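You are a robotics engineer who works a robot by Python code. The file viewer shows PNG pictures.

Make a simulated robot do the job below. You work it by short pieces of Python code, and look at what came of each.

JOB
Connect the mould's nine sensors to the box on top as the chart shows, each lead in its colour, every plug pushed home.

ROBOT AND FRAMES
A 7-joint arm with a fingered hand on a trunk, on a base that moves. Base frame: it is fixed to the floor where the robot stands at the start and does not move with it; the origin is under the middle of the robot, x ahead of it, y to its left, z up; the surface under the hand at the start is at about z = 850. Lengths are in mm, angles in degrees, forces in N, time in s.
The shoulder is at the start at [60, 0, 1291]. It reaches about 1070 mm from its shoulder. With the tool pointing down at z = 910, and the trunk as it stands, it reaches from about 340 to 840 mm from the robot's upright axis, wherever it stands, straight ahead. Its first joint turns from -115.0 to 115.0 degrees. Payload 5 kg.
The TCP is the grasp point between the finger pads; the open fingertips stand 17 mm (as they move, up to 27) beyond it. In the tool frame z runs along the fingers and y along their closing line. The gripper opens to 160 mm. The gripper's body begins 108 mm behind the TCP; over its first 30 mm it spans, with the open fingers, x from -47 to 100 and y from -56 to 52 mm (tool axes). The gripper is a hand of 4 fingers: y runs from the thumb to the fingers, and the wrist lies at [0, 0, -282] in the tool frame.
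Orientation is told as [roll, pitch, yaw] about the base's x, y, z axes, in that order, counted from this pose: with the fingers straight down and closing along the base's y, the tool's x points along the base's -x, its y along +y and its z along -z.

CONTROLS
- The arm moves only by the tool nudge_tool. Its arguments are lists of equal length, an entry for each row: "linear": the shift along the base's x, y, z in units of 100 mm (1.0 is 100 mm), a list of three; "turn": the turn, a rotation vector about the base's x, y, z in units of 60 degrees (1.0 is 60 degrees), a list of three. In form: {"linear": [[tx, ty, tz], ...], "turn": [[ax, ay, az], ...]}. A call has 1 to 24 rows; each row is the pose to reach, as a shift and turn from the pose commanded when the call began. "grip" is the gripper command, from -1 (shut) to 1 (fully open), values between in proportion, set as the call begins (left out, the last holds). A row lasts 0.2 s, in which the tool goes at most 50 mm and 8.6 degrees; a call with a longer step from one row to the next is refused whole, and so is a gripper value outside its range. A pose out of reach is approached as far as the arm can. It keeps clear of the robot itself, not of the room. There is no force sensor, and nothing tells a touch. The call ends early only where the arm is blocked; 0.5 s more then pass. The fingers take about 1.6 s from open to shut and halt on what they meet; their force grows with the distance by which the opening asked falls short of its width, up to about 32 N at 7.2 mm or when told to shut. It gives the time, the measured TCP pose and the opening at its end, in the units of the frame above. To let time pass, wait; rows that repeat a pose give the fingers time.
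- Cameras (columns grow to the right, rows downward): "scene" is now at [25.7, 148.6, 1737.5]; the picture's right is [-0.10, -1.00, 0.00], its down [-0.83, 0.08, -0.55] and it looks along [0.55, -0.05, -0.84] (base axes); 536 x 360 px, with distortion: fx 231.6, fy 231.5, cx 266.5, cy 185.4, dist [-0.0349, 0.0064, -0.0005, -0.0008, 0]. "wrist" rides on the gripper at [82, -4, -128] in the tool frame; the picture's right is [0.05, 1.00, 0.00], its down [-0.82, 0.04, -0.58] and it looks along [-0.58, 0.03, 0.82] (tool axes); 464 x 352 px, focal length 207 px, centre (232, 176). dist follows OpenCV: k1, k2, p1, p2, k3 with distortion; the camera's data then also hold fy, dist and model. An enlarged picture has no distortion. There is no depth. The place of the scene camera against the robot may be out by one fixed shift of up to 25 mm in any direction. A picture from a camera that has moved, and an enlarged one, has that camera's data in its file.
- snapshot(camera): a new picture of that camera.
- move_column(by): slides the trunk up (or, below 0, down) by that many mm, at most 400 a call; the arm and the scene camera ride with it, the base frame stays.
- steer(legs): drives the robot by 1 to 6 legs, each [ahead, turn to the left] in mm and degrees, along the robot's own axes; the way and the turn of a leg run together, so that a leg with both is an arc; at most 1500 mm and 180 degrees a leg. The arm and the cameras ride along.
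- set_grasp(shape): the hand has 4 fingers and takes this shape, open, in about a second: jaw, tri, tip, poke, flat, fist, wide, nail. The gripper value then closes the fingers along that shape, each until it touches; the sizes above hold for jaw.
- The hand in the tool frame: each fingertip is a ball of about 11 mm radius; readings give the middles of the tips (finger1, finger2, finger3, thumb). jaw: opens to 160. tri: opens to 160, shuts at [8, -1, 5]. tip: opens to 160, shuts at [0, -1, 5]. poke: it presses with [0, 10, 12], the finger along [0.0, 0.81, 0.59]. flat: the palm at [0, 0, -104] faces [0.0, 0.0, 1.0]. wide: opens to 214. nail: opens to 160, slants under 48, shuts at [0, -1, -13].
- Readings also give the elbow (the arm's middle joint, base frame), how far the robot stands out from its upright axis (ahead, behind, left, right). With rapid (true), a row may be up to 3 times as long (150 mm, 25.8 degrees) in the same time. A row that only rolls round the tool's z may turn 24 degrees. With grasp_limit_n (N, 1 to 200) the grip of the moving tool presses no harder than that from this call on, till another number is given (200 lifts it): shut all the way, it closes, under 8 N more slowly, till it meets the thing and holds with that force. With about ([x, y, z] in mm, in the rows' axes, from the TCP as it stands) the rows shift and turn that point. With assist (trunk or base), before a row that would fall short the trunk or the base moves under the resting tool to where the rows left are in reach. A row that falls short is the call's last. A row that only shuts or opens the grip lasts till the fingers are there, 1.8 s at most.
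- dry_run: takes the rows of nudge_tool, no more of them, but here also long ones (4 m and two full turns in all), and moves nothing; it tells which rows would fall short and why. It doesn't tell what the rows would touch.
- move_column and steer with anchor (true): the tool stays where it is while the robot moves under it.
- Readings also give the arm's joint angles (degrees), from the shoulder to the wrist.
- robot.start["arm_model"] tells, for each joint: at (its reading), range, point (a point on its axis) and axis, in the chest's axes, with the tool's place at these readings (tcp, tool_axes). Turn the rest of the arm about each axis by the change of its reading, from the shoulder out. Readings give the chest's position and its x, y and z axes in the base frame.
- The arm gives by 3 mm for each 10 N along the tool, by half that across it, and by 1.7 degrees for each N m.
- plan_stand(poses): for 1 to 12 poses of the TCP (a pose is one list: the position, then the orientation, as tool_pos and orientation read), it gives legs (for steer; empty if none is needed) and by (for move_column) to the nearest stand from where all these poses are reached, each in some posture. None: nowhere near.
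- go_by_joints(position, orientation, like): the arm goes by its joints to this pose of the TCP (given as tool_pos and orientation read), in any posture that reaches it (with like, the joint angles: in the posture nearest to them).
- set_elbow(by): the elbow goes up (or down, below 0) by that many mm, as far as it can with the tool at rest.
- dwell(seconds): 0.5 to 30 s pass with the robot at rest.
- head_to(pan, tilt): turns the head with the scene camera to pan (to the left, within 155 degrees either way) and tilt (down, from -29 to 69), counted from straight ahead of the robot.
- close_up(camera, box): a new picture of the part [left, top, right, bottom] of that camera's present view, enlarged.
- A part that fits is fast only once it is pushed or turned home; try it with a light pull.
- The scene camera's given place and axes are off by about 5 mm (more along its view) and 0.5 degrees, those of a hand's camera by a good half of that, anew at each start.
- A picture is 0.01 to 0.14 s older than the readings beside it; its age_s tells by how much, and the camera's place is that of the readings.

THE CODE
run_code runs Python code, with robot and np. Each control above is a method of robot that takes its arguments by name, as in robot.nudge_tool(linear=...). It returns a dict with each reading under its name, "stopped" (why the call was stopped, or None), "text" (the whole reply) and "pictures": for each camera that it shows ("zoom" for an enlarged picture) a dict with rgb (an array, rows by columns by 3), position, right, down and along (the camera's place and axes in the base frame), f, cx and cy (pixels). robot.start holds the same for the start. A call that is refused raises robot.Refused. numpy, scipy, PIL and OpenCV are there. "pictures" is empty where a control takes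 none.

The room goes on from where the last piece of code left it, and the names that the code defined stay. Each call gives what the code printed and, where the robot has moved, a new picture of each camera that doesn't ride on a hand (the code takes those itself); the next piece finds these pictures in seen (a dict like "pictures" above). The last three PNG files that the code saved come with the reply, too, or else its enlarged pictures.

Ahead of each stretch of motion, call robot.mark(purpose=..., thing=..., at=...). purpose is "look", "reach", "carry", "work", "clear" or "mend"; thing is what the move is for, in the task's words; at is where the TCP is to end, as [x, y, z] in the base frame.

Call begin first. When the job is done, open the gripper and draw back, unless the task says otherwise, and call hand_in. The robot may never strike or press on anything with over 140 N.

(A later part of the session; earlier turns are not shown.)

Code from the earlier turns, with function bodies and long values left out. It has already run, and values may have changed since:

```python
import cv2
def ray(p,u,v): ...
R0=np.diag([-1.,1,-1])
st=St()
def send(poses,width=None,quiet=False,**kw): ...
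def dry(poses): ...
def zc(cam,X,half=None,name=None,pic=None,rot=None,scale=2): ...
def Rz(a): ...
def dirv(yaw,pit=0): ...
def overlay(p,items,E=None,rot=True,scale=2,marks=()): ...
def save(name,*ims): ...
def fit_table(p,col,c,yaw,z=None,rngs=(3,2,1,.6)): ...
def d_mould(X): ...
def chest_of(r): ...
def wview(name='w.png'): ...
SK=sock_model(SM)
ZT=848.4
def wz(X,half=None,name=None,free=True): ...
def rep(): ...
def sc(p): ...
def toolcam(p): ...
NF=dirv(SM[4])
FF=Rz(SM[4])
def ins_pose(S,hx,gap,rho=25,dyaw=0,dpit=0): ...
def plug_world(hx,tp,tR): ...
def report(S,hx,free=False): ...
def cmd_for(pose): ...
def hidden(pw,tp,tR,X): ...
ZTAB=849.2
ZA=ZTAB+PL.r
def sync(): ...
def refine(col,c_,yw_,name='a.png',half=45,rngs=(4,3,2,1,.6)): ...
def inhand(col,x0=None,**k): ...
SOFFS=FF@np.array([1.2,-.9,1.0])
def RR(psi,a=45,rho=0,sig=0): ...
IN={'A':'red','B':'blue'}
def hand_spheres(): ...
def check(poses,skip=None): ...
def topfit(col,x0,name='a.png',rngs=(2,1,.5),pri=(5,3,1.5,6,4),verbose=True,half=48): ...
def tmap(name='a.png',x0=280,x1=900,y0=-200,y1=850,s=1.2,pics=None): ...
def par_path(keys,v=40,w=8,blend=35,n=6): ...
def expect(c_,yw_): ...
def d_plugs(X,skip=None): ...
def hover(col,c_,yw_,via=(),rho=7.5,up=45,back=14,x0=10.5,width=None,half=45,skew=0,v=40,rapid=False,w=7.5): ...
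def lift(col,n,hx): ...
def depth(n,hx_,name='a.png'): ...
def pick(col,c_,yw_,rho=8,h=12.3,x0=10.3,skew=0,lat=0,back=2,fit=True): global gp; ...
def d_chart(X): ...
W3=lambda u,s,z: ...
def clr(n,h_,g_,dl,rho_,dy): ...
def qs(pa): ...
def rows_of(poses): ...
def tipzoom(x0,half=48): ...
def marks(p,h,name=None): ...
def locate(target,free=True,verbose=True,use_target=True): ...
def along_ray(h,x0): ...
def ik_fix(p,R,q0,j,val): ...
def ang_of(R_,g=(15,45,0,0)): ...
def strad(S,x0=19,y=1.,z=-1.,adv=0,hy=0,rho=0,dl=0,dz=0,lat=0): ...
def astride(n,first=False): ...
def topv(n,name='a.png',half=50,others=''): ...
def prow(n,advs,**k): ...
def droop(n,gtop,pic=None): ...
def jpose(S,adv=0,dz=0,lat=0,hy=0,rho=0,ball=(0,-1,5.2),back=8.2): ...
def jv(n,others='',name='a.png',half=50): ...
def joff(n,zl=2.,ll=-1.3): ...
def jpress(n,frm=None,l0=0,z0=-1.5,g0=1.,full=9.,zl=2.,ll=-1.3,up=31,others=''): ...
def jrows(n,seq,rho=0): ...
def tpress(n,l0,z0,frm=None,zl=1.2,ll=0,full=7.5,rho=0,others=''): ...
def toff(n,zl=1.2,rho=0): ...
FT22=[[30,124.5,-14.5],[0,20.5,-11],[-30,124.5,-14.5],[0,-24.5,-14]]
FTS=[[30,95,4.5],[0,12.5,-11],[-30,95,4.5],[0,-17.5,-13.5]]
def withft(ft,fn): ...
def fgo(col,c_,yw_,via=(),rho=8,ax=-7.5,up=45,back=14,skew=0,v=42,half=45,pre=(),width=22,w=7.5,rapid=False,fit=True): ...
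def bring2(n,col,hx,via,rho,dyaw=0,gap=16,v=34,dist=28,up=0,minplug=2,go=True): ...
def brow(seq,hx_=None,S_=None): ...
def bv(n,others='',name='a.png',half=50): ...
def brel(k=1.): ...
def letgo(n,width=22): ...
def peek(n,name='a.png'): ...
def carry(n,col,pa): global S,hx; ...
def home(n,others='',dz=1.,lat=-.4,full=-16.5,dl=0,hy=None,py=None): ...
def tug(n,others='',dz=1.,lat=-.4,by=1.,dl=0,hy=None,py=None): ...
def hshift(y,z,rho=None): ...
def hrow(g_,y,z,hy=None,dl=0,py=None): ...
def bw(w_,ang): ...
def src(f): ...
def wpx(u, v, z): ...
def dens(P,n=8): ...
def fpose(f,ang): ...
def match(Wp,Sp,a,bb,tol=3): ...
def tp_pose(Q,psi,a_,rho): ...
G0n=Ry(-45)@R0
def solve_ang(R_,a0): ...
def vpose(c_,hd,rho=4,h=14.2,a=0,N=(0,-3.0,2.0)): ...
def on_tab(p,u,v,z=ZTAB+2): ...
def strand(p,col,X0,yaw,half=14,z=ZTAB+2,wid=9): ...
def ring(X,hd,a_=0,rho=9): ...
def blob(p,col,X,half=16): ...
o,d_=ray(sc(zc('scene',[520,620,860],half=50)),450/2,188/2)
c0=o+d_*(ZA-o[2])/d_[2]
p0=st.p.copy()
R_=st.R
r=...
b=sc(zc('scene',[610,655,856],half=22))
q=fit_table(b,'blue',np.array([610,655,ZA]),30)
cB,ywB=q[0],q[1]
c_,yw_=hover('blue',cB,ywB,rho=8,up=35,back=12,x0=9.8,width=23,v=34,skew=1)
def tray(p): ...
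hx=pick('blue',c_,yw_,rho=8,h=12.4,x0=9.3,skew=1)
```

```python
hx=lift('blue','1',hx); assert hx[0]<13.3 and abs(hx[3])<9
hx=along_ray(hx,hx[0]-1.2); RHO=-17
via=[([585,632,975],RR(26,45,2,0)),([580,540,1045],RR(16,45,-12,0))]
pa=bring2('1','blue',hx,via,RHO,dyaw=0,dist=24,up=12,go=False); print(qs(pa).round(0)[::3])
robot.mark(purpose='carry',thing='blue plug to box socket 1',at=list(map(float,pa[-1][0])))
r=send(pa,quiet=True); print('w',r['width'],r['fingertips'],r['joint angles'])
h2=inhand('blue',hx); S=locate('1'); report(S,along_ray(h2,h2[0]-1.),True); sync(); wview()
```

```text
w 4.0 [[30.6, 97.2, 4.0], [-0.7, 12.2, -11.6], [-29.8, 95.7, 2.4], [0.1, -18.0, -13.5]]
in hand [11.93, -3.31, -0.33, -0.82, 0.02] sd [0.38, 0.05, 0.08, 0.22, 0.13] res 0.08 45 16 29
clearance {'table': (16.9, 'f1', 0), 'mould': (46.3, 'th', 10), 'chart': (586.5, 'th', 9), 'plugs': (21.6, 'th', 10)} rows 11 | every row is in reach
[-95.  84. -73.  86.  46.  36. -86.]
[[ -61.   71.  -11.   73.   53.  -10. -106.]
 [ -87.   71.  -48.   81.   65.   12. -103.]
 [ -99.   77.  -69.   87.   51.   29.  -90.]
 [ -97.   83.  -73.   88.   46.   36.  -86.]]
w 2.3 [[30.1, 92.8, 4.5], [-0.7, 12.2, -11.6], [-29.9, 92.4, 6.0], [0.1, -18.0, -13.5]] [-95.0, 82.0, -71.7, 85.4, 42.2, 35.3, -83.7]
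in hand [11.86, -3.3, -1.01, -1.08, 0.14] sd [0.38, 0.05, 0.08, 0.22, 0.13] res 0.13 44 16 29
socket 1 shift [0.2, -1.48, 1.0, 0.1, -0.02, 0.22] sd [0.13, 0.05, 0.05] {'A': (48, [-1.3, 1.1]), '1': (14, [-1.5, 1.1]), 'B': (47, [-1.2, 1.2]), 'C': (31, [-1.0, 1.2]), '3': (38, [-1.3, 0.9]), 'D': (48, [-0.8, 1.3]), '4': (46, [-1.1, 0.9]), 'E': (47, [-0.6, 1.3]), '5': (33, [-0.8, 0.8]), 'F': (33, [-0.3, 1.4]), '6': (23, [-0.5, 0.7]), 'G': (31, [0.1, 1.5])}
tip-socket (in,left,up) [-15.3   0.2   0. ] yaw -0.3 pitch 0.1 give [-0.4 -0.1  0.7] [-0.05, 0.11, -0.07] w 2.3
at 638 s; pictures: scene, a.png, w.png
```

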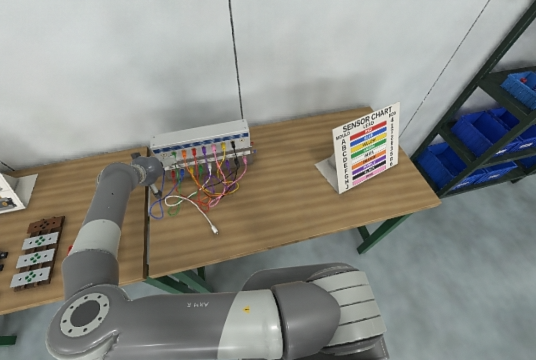

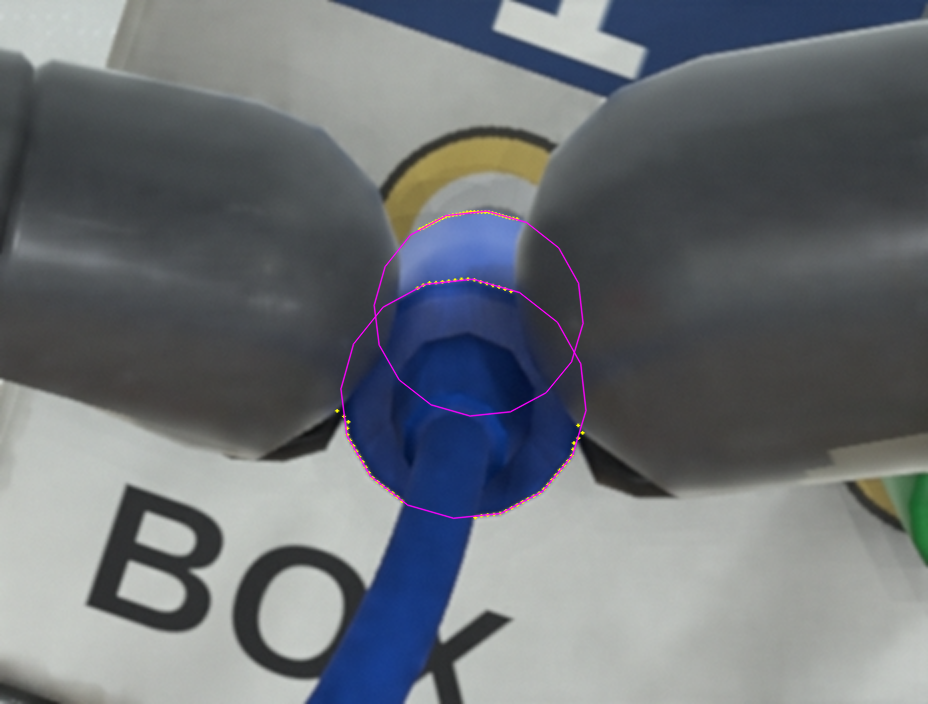

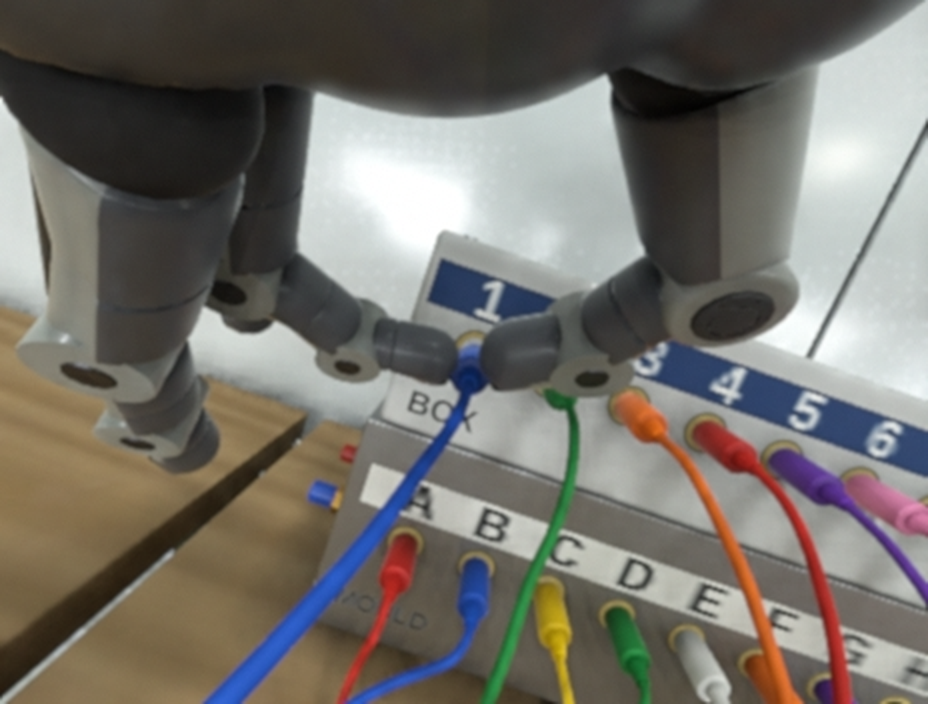

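```python
hx=along_ray(h2,10.8); HY=1.0
robot.mark(purpose='work',thing='push blue plug into box socket 1',at=list(map(float,SK['1']-NF*24)))
send(brow([(8,0,HY,RHO,0,None,0),(2.5,0,HY,RHO,0,None,0),(0,0,HY,RHO,0,None,0),(-3.2,0,HY,RHO,0,None,0)]),quiet=True)
h3=inhand('blue',hx); IN['1']='blue'; S2=locate('1',free=False,verbose=False)
tip,d_=plug_world(along_ray(h3,10.8),st.tp,st.tR); e_=(tip-S2)@FF; gv_=(st.tp-st.p-st.dp)@FF; print(e_.round(2),np.degrees(d_@FF).round(1),'give',gv_.round(1),st.last['width'])
if np.hypot(*e_[1:])<.8 and gv_[0]>-2.3:
    send(brow([(g_,0,HY,RHO,.5*k,None,.3*k) for g_,k in ((-6,.3),(-9.5,.55),(-13,.8),(-16.5,1))]),quiet=True)
    v=depth('1',hx,name='c.png'); h3=inhand('blue',hx,name=None); st.stop=-16.5-((st.tp-st.p-st.dp)@FF)[0]; print(st.stop)
```

```text
in hand [11.53, -3.37, -0.77, -1.9, 0.79] sd [0.39, 0.05, 0.09, 0.26, 0.15] res 0.14 44 14 25
[ 1.9 -0.1  0.6] [57.3 -0.9  0.9] give [-0.2  0.1 -0. ] 2.8
   nails from socket [-24.5   0.4   0.3] depth 9.3 give by reading [-6.7  1.2  0.4] w 2.6 f -8.1
in hand [11.28, -3.29, -0.89, -1.92, -0.18] sd [0.4, 0.06, 0.09, 0.26, 0.15] res 0.12 44 13 24
-9.795039404973489
at 640 s; pictures: scene, a.png, c.png
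```

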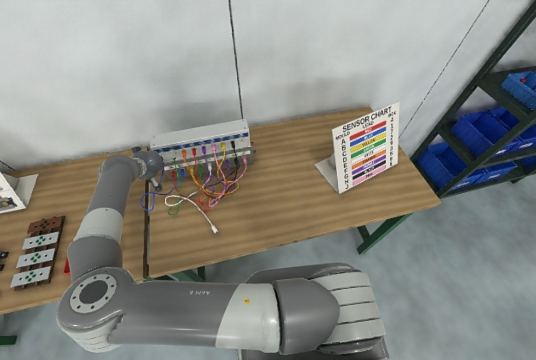

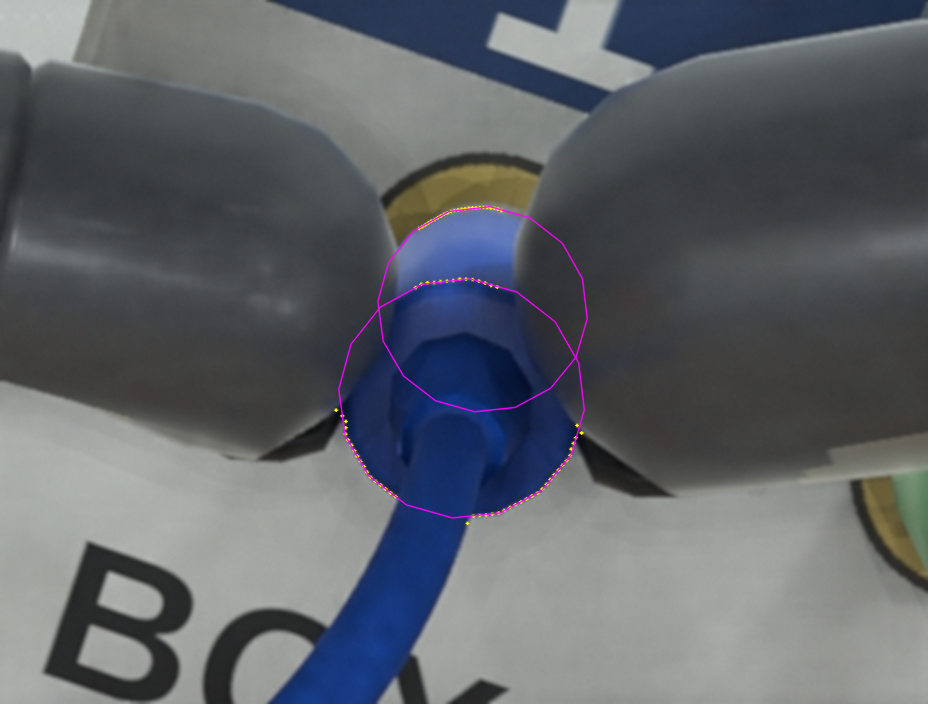

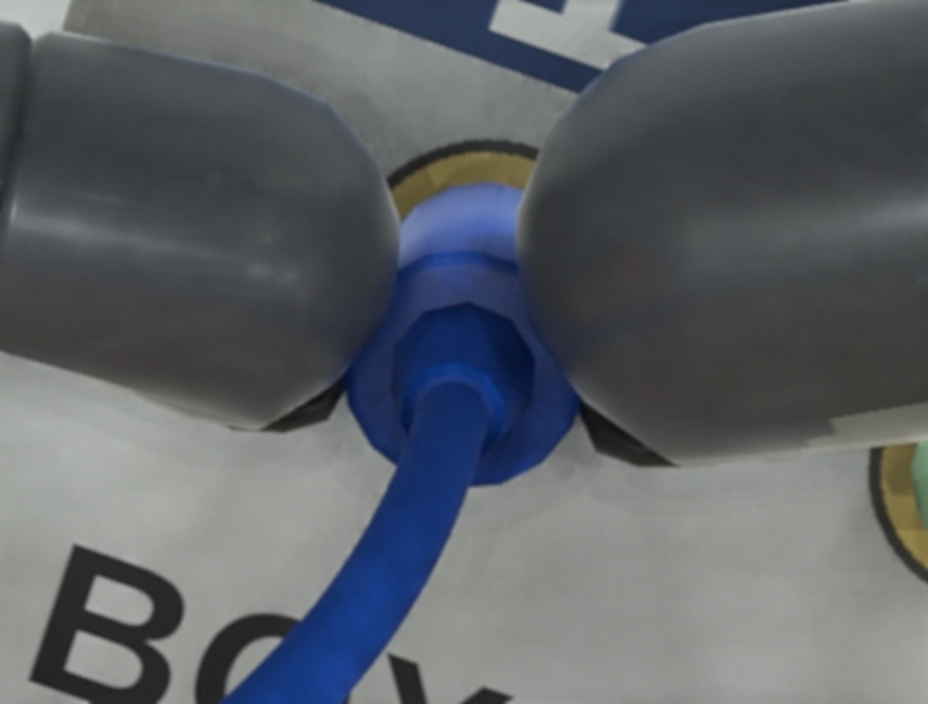

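```python
robot.mark(purpose='work',thing='light pull on blue plug in box socket 1',at=list(map(float,SK['1']-NF*25)))
send(brow([(st.stop-2.5,0,HY,RHO,.4,None,.2),(st.stop+1,0,HY,RHO,.3,None,.1)]),quiet=True); v=depth('1',hx,name=None); wview(); zc('scene',[570,520,950],half=40,name='c.png')
```

```text
nails from socket [-24.7   0.    0.2] depth 9.1 give by reading [ 1.   0.6 -0.9] w 2.0 f -8.1
at 641 s; pictures: scene, w.png, c.png
```

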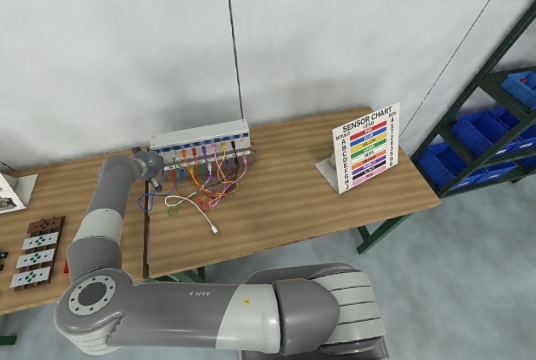

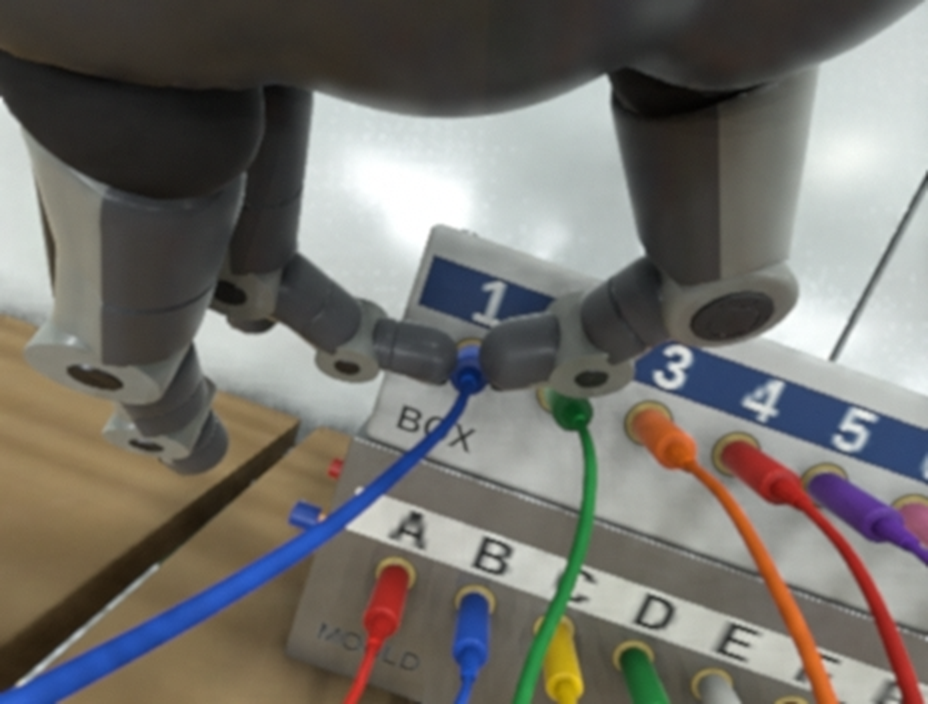

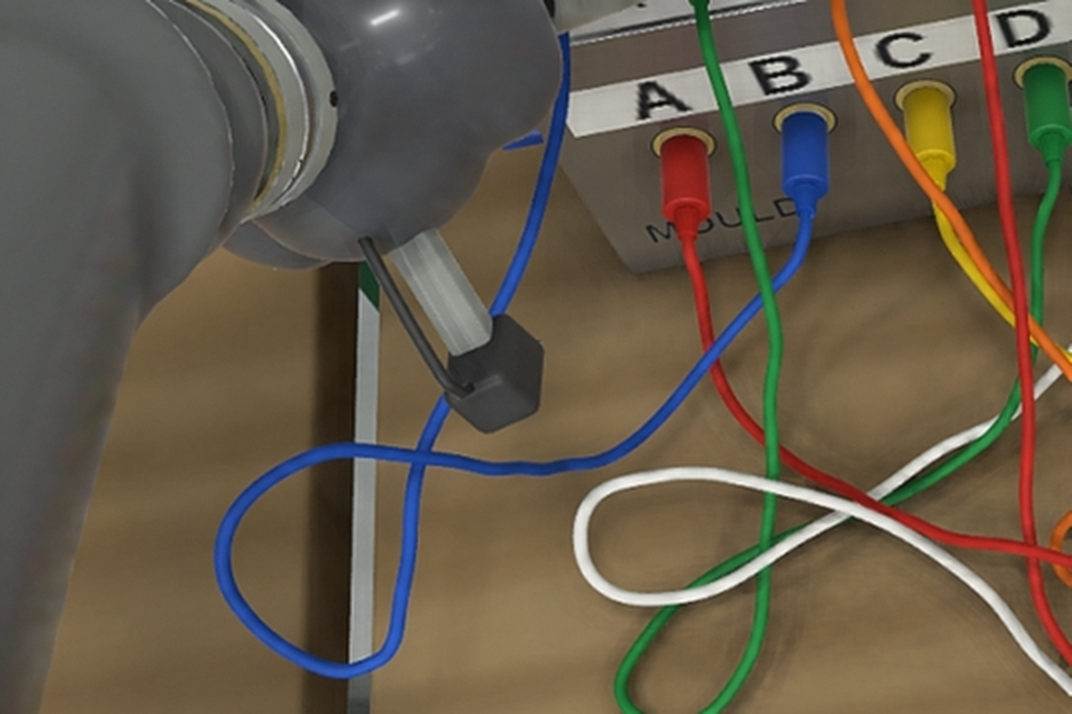

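```python
r=letgo('1',width=20); sync()
b=sc(zc('scene',[410,305,856],half=22)); q=fit_table(b,'white',np.array([410,305,ZA]),-147); cW,ywW=q[0],q[1]; print(cW,ywW,q[3],q[4]); save('a.png',overlay(b,[(q[0],dirv(q[1]))],q[2][0]))
zc('scene',[520,380,880],half=45,name='c.png')
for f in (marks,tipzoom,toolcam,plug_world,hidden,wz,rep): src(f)
G0=R0; hv=np.array([7,-3.3,3,0,0.]); HS_,HN_=withft(FTS,hand_spheres)
for rho_ in (46,50,54,58): print(rho_,clr('9',hv,-10,0,rho_,0))
G0=G0n
```

```text
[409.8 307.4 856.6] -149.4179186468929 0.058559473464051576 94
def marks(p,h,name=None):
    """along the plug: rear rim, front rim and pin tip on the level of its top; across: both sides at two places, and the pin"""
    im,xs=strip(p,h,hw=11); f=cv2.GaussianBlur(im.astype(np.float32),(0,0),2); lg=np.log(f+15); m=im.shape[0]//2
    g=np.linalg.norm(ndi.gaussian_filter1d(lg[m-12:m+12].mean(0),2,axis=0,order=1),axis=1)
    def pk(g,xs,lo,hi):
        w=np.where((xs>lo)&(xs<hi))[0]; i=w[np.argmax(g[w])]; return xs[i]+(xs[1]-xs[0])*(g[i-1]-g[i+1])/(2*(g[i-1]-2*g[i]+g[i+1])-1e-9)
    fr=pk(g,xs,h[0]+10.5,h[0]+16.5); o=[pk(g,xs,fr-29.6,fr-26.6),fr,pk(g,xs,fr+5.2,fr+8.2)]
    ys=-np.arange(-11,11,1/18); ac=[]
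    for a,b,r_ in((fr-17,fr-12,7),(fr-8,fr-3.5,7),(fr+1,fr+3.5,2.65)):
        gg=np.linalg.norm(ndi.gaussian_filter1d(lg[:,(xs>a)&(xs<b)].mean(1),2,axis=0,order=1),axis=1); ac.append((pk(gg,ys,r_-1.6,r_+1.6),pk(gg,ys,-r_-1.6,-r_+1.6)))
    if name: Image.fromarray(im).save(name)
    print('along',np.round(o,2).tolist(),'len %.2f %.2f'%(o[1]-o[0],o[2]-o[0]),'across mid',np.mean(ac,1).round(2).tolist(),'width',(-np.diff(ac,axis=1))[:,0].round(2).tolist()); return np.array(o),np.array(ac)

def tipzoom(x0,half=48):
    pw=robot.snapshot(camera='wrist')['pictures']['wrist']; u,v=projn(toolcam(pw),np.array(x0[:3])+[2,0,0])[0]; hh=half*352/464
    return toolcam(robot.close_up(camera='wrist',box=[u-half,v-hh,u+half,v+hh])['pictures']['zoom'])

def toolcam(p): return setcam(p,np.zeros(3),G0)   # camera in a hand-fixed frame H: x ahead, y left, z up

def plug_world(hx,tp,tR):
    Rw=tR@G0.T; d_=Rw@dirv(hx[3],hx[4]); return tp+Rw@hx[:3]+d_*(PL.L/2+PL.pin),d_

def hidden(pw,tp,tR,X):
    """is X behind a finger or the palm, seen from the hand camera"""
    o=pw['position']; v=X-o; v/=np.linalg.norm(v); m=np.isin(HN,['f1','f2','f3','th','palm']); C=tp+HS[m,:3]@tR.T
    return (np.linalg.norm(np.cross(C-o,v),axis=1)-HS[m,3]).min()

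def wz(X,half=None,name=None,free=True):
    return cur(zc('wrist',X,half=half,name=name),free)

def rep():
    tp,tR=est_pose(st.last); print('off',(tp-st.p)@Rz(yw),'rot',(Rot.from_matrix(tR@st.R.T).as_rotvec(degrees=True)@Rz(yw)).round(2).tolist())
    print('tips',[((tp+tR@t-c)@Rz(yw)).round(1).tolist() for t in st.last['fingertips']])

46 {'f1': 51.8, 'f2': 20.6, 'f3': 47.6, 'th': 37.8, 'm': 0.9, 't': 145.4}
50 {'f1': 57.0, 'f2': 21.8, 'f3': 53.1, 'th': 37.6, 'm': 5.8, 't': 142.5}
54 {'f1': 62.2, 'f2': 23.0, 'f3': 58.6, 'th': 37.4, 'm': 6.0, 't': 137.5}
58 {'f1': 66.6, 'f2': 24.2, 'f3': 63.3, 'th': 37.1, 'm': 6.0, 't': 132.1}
at 643 s; pictures: scene, a.png, c.png
```

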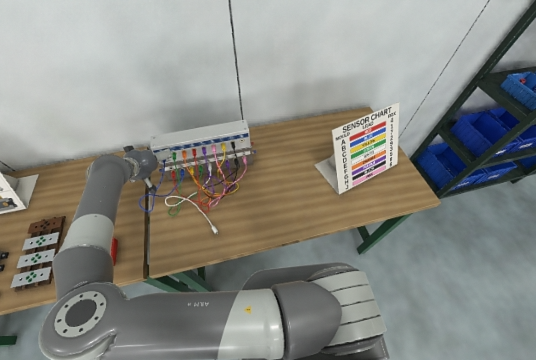

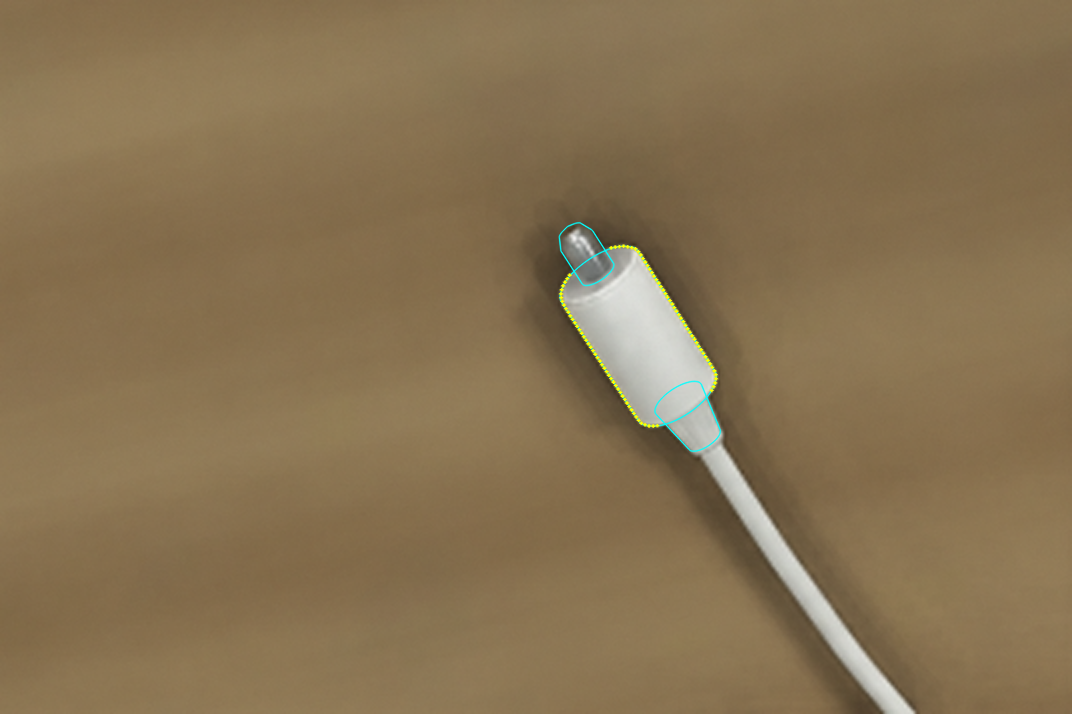

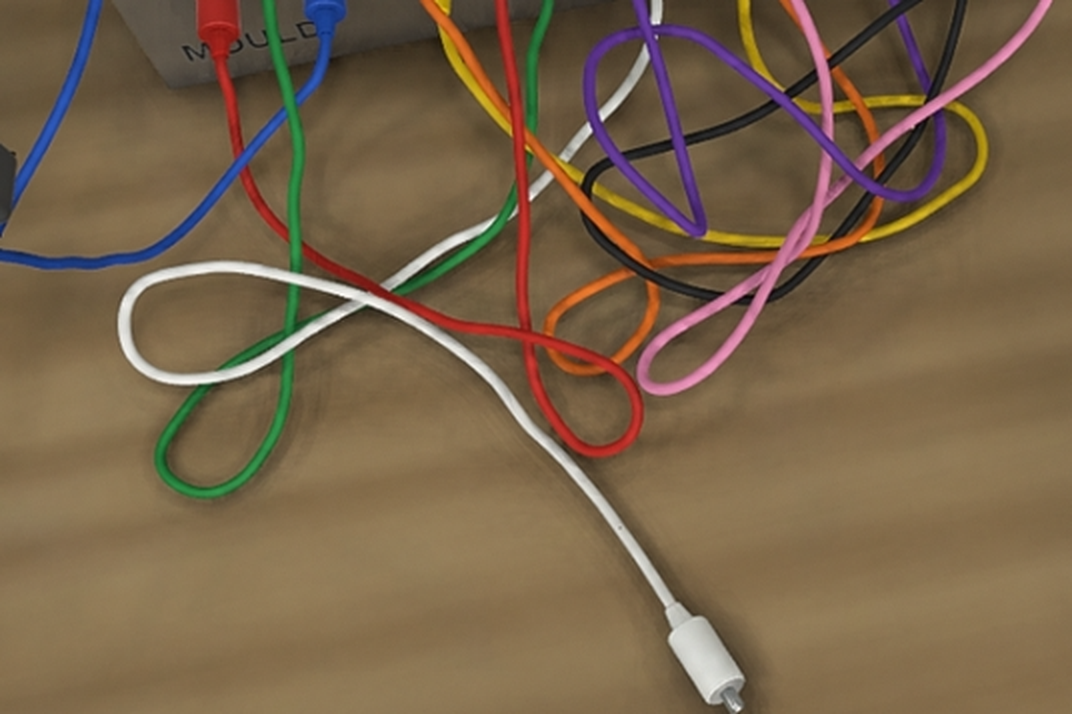

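```python
a0=solve_ang(st.R,[9,45,-17,0]); print(a0,st.p)
ax_=-6.5; g=cmd_for(vpose(cW+dirv(ywW)*ax_,ywW,rho=6,h=14.8,N=(0,-3.3,2)))
keys=[(st.p,a0),(st.p+[-45,5,40],(0,38,-10,0)),([500,440,1110],(-50,18,0,0)),([425,345,1050],(-115,4,5,0)),(g[0]+[0,0,85],(ywW+4,0,6,0)),(g[0]+[0,0,32],(ywW,0,6,0))]
pa=par_path(keys,v=48,w=11,blend=30); b_=withft(FT22,lambda:check(pa)); print(qs(pa+[g]).round(0)[::3])
G0=R0; p1,R1=ins_pose(SK['9']+SOFFS,hv,16,rho=51); G0=G0n; print(p1,solve_ang(R1,[9,0,51,0]))
keep=(st.p,st.R); st.p,st.R=g
k2=[(g[0],(ywW,0,6,0)),(g[0]+[0,-4,70],(ywW+8,0,7,0)),([430,270,1035],(-105,0,14,0)),([510,190,1072],(-45,0,30,0)),([600,150,1058],(0,0,48,0)),(p1-NF*26+[0,0,6],(8.8,0,51,0)),(p1,(8.8,0,51,0))]
pb=par_path(k2,v=36,w=8,blend=30); st.p,st.R=keep
Q=qs(pa+[g]+pb); print(len(pb)); print(Q.round(0)[len(pa)::3],Q[-1].round(0))
HS_,HN_=withft(FTS,hand_spheres)
for p_,R_ in pb[4::2]+pb[-1:]:
    X=p_+HS_[:,:3]@R_.T; print(p_.round(0),[round(float((f(X)-HS_[:,3]).min())) for f in (d_mould,d_chart,d_plugs)],(p_+R_@[30,95,4]).round(0),(p_+R_@[-30,95,4]).round(0))
```

```text
[  9.9  44.7 -16.9   0. ] [ 631.7  489.6 1057.3]
clearance {'table': (36.0, 'th', 17), 'mould': (49.0, 'f2', 0), 'chart': (411.3, 'f3', 16), 'plugs': (46.0, 'f2', 0)} rows 18 | every row is in reach
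[[ -96.   79.  -75.   84.   39.   44.  -83.]
 [ -95.   77.  -81.   77.   28.   77.  -68.]
 [ -94.   74.  -83.   81.   28.   93.  -53.]
 [ -96.   77.  -87.   92.   35.   99.  -35.]
 [-102.   82.  -90.  108.   45.  102.  -17.]
 [-103.   98.  -87.  116.   62.  104.    7.]
 [-104.  109.  -81.  112.   75.  103.   18.]]
[ 681.3  166.2 1024.8] [ 8.8 -0.  51.  -0. ]
25
[[-104.  109.  -81.  112.   75.  103.   18.]
 [-105.  101.  -86.  117.   65.  103.    3.]
 [-107.   94.  -91.  124.   62.   97.  -21.]
 [-106.   88.  -93.  131.   67.   89.  -48.]
 [-100.   81.  -91.  136.   78.   85.  -84.]
 [ -86.   70.  -87.  137.   82.   90. -125.]
 [ -64.   60.  -75.  129.   75.   99. -160.]
 [ -31.   48.  -45.  110.   57.   93. -172.]
 [ -10.   59.  -23.   81.   41.   98. -172.]] [ -10.   62.  -23.   76.   40.   99. -170.]
[424. 286. 981.] [180, 419, 144] [519. 261. 994.] [487. 210. 994.]
[ 430.  272. 1025.] [170, 414, 135] [ 528.  272. 1044.] [ 509.  215. 1044.]
[ 446.  254. 1043.] [157, 408, 127] [ 540.  279. 1067.] [ 537.  219. 1067.]
[ 466.  234. 1052.] [145, 403, 121] [ 548.  282. 1082.] [ 560.  223. 1082.]
[ 486.  214. 1061.] [129, 372, 113] [ 551.  281. 1098.] [ 578.  227. 1097.]
[ 506.  195. 1070.] [120, 329, 113] [ 549.  273. 1112.] [ 589.  229. 1112.]
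[ 532.  180. 1069.] [110, 285, 109] [ 552.  264. 1119.] [ 602.  230. 1119.]
[ 560.  168. 1064.] [101, 233, 104] [ 558.  249. 1122.] [ 614.  228. 1122.]
[ 588.  155. 1060.] [93, 167, 102] [ 566.  227. 1125.] [ 625.  221. 1125.]
[ 634.  158. 1041.] [57, 111, 63] [ 598.  219. 1111.] [ 658.  224. 1111.]
[ 681.  166. 1025.] [13, 107, 27] [ 642.  224. 1096.] [ 701.  233. 1096.]
[ 681.  166. 1025.] [13, 107, 27] [ 642.  224. 1096.] [ 701.  233. 1096.]
at 643 s; pictures: scene
```

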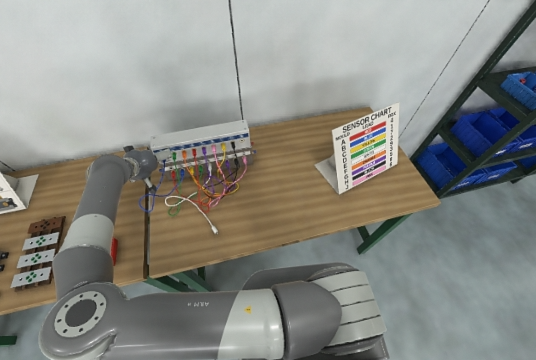

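```python
print(robot.start['arm_model']['range']); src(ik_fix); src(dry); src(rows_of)
G0=R0; pe=ins_pose(SK['9']+SOFFS,hv,-16.5,rho=51); G0=G0n
rows=pa[2::3]+[g]+pb[1::2]+[pb[-1],pe]; print(len(rows)); print(dry(rows[:24]).split('fingertips')[0][:900])
ck=chest_of(st.last); q=Q[-1].copy()
for q3 in (-20,0,20,40,60,80):
    try:
        out=ik_fix(pe[0],pe[1],q,2,q3,**ck) if False else None
    except Exception as e: print(e)
```

```text
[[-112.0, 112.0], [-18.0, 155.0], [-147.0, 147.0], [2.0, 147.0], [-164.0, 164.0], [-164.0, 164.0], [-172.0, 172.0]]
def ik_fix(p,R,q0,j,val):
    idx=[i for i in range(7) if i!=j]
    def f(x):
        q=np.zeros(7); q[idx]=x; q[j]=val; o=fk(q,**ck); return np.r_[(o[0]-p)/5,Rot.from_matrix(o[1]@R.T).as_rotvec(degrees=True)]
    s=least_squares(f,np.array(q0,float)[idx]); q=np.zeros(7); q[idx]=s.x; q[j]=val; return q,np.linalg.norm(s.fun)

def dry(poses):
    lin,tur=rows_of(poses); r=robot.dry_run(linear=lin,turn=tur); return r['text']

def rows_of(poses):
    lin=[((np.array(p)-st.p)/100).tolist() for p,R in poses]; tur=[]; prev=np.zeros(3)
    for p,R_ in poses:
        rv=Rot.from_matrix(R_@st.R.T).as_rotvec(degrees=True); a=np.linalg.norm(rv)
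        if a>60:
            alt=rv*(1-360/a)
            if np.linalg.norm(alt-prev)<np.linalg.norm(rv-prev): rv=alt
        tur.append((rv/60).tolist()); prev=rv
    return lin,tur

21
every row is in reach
at 643 s; pictures: scene
```

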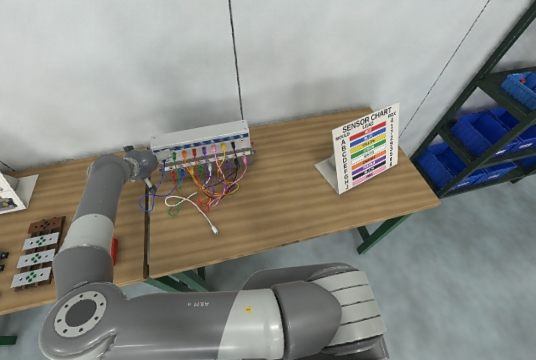

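```python
q=Q[-1].copy()
for q3 in (-40,-20,0,20,40,60):
    q,e=ik_fix(pe[0],pe[1],q,2,q3); print(q.round(0),round(e,2))
robot.mark(purpose='reach',thing='white plug',at=list(map(float,g[0])))
r=send(pa,quiet=True,width=24,rapid=True); print(r['width'],r['joint angles'],r['elbow']); sync(); wview()
c_,yw_=refine('white',cW,ywW,half=50)
```

```text
[ -17.   71.  -40.   67.   48.  114. -174.] 0.0
[  -7.   65.  -20.   67.   38.   99. -165.] 0.0
[   4.   63.    0.   67.   26.   88. -155.] 0.0
[  15.   65.   20.   67.   12.   79. -144.] 0.0
[  25.   71.   40.   67.   -7.   74. -132.] 0.0
[  33.   80.   60.   67.  -31.   74. -118.] 0.0
23.5 [-103.7, 104.3, -82.2, 113.8, 69.6, 102.5, 16.5] [9.1, 368.7, 1184.1]
white at [408.5 307.8 856.6] -149.4 moved [ 0.9 -1.   0. ] res 0.28 85 | free [-0.7 -0.1  1. ] -149.4 0.09
at 648 s; pictures: scene, w.png, a.png
```

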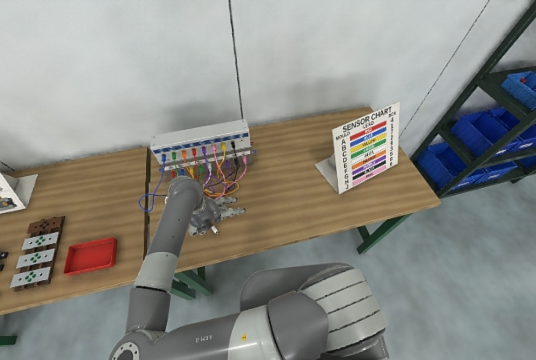

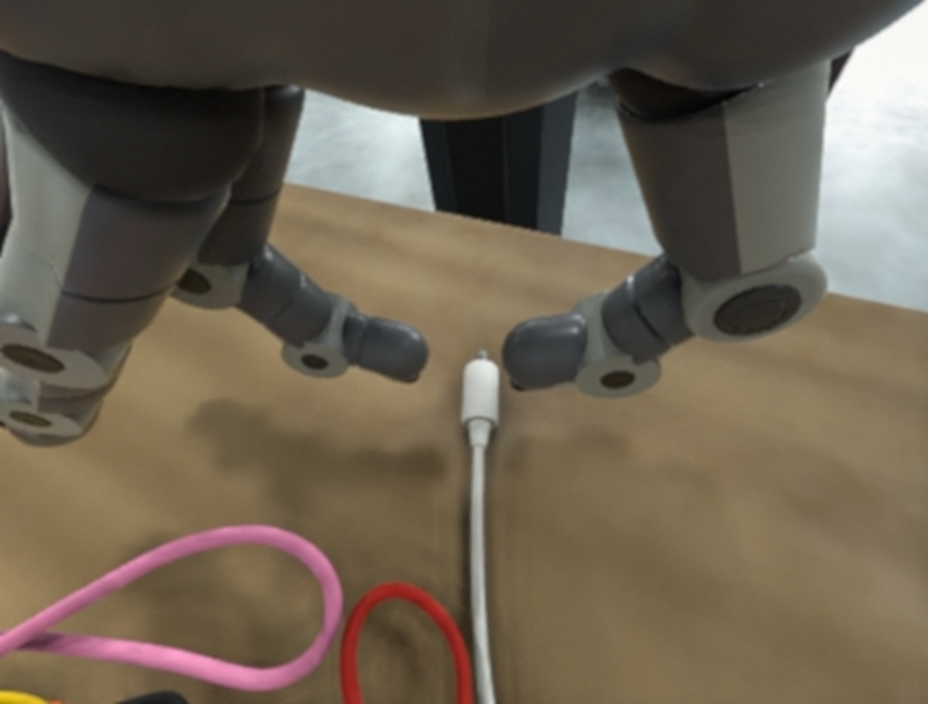

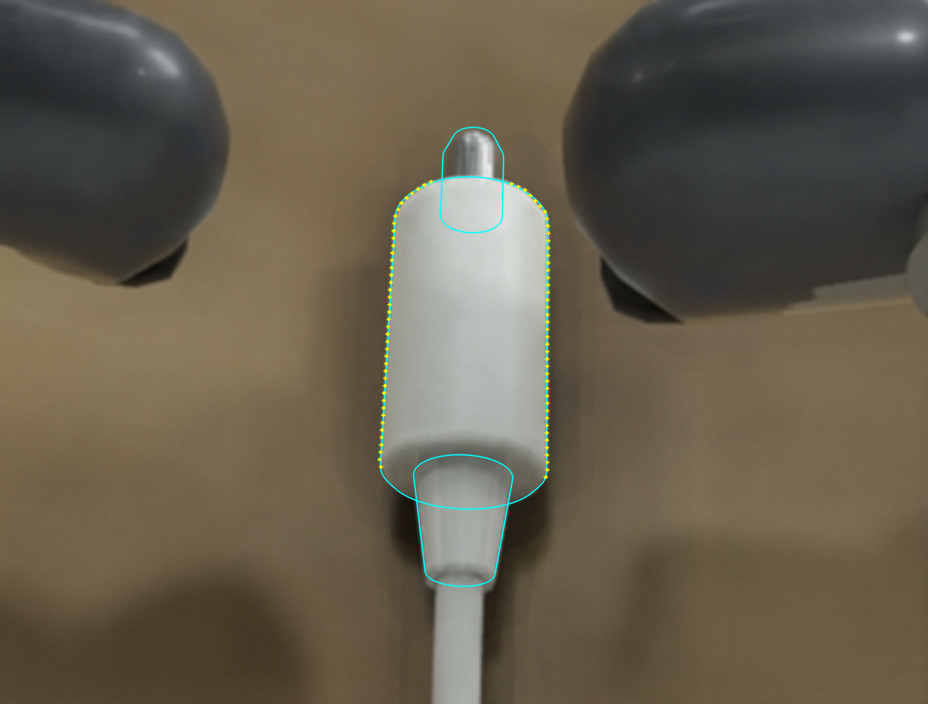

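```python
cc=c_-dirv(yw_)*.5; yw=yw_; c=np.r_[cc[:2],ZT]; d=dirv(yw)
gp,R=cmd_for(vpose(cc+d*-6.,yw_,rho=7,h=14.6,N=(0,-3.3,2)))
send([(gp+[0,0,17],R),(gp+[0,0,6],R),(gp+[0,0,1],R),(gp,R)],quiet=True); rep()
send([(gp,R),(gp+[0,0,-.4],R),(gp+[0,0,-.6],R)],width=0,grasp_limit_n=7,quiet=True); rep(); print('w',st.last['width'])
G0=R0; e_=expect(cc,yw_); print(e_); e_[1]=-3.2
hx=topfit('white',e_,pri=(3,3,1,6,2),name='b.png')
robot.mark(purpose='carry',thing='white plug to box socket 9',at=list(map(float,p1)))
send([(gp+[0,0,7],R),(gp+[0,0,14],R),(gp+[0,0,21],R),(gp+[0,0,28],R)],width=0,grasp_limit_n=200,quiet=True); print('w',st.last['width'],st.last['fingertips'])
h2=topfit('white',hx,pri=(3,3,1,6,3))
```

```text
off [ 1.1 -0.   1.1] rot [-0.13, -0.05, 0.07]
tips [[-36.0, 125.0, 36.0], [-5.8, 24.2, 21.0], [23.5, 124.7, 35.6], [-5.8, -23.6, 16.9]]
off [0.8 0.  1.9] rot [-0.11, -0.04, 0.05]
tips [[-36.0, 107.7, 20.1], [-5.7, 14.0, 19.8], [23.4, 107.0, 20.3], [-5.9, -15.9, 18.6]]
w 6.0
[ 6.  -2.7  1.9 -0.   0.1]
top fit [8.09, -3.06, 1.89, 0.53, -3.89, 0.78] sd [1.15, 0.26, 1.33, 1.63, 2.98, 0.3] res 0.18 24
w 4.6 [[29.6, 104.1, -0.4], [0.2, 12.7, -11.4], [-30.0, 104.2, 0.2], [0.5, -16.9, -13.3]]
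top fit [7.16, -2.84, 2.36, 0.44, -3.25, 0.79] sd [0.75, 0.08, 1.1, 0.46, 1.92, 0.29] res 0.21 29
at 652 s; pictures: scene, b.png, a.png
```

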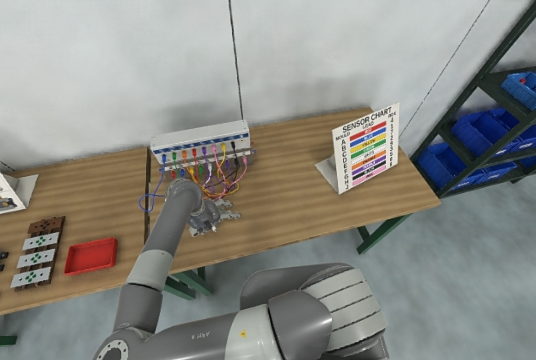

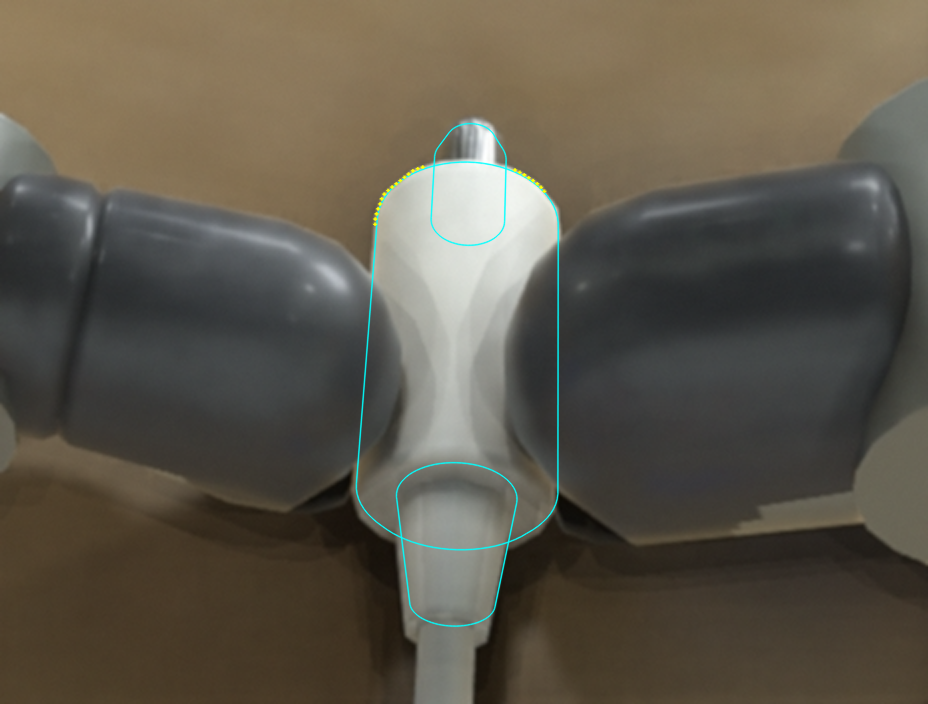

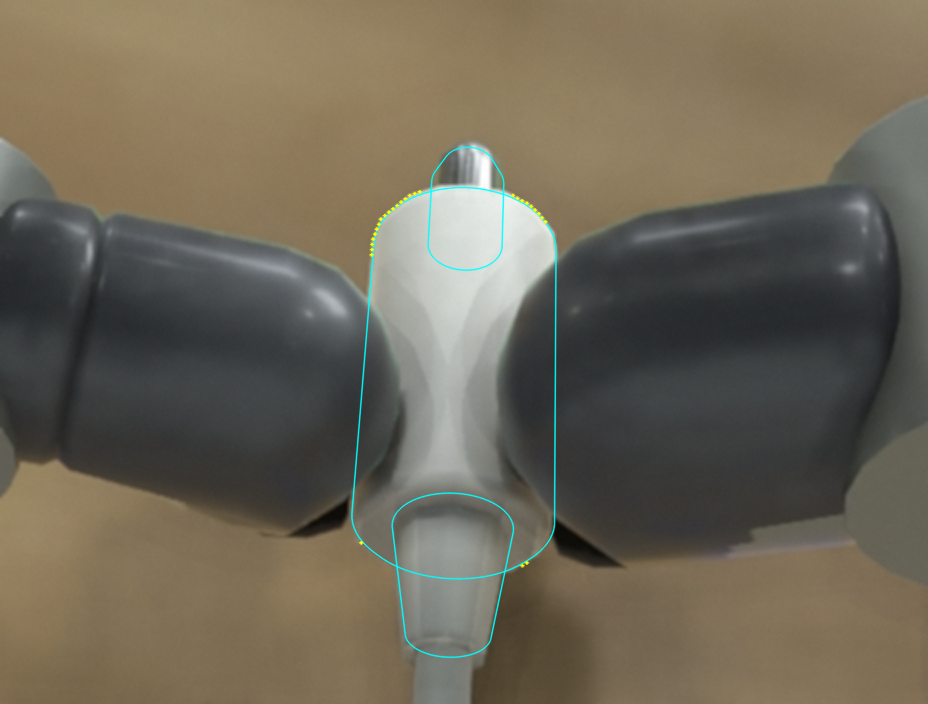

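```python
hx=np.array([6.8,-2.95,1.8,0.1,-.5]); RHO=51
p1,R1=ins_pose(SK['9']+SOFFS,hx,16,rho=RHO); aa=solve_ang(st.R,[ywW,0,7,0]); a1=solve_ang(R1,[9,0,51,0])
k2=[(st.p,aa),(st.p+[0,-4,45],(ywW+8,0,8,0)),([435,272,1035],(-105,0,14,0)),([512,195,1072],(-45,0,30,0)),([600,150,1058],(0,0,48,0)),(p1-NF*26+[0,0,6],a1),(p1,a1)]
pb=par_path(k2,v=36,w=8,blend=30); b_=check(pb); print(qs(pb).round(0)[::4]); assert b_['ok'] and b_['mould'][0]>5 and b_['chart'][0]>20
n1=len(pb)//2
r=send(pb,quiet=True); print('w',r['width'],r['fingertips'],r['joint angles'],r['elbow'])
S=locate('9'); report(S,hx,True); sync(); wview(); pz=tipzoom(hx+[8,0,0,0,0],half=48); save('a.png',overlay(pz,[(hx[:3],dirv(hx[3],hx[4]))],np.zeros((0,2)))); zc('scene',SK['9']-NF*20,half=22,name='b.png')
```

```text
clearance {'table': (40.3, 'th', 0), 'mould': (21.2, 'f3', 23), 'chart': (97.5, 'arm', 22), 'plugs': (28.3, 'f2', 23)} rows 24 | every row is in reach
[[-104.   97.  -79.  114.   68.   92.   18.]
 [-106.   86.  -86.  123.   62.   86.  -13.]
 [-105.   77.  -88.  131.   70.   75.  -52.]
 [ -92.   65.  -85.  137.   83.   75. -106.]
 [ -63.   53.  -70.  129.   77.   89. -156.]
 [ -19.   48.  -33.  102.   50.   91. -172.]]
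w 3.0 [[30.5, 94.6, 3.5], [-0.3, 12.6, -11.0], [-30.0, 95.0, 4.9], [0.5, -16.9, -13.3]] [40.9, 84.2, 70.5, 76.6, -44.2, 70.8, -108.7] [375.0, -225.5, 1311.9]
socket 9 shift [-0.04, 0.24, -0.5, -0.01, -0.15, -0.06] sd [0.11, 0.08, 0.07] {'2': (9, [-0.8, -0.5]), '3': (12, [-0.5, -0.5]), '4': (14, [-0.3, -0.5]), '5': (22, [-0.0, -0.5]), 'F': (13, [-0.5, 0.1]), '6': (13, [0.1, -0.5]), 'G': (25, [-0.3, -0.0]), 'H': (22, [-0.0, -0.2]), '8': (29, [0.4, -0.6]), 'J': (17, [0.0, 0.0]), '9': (48, [0.3, -0.5])}
tip-socket (in,left,up) [-14.7  -0.6   1. ] yaw 0.1 pitch -0.1 give [ 0.   0.5 -0.5] [0.11, 0.07, 0.13] w 3.0
at 661 s; pictures: scene, w.png, a.png, b.png
```

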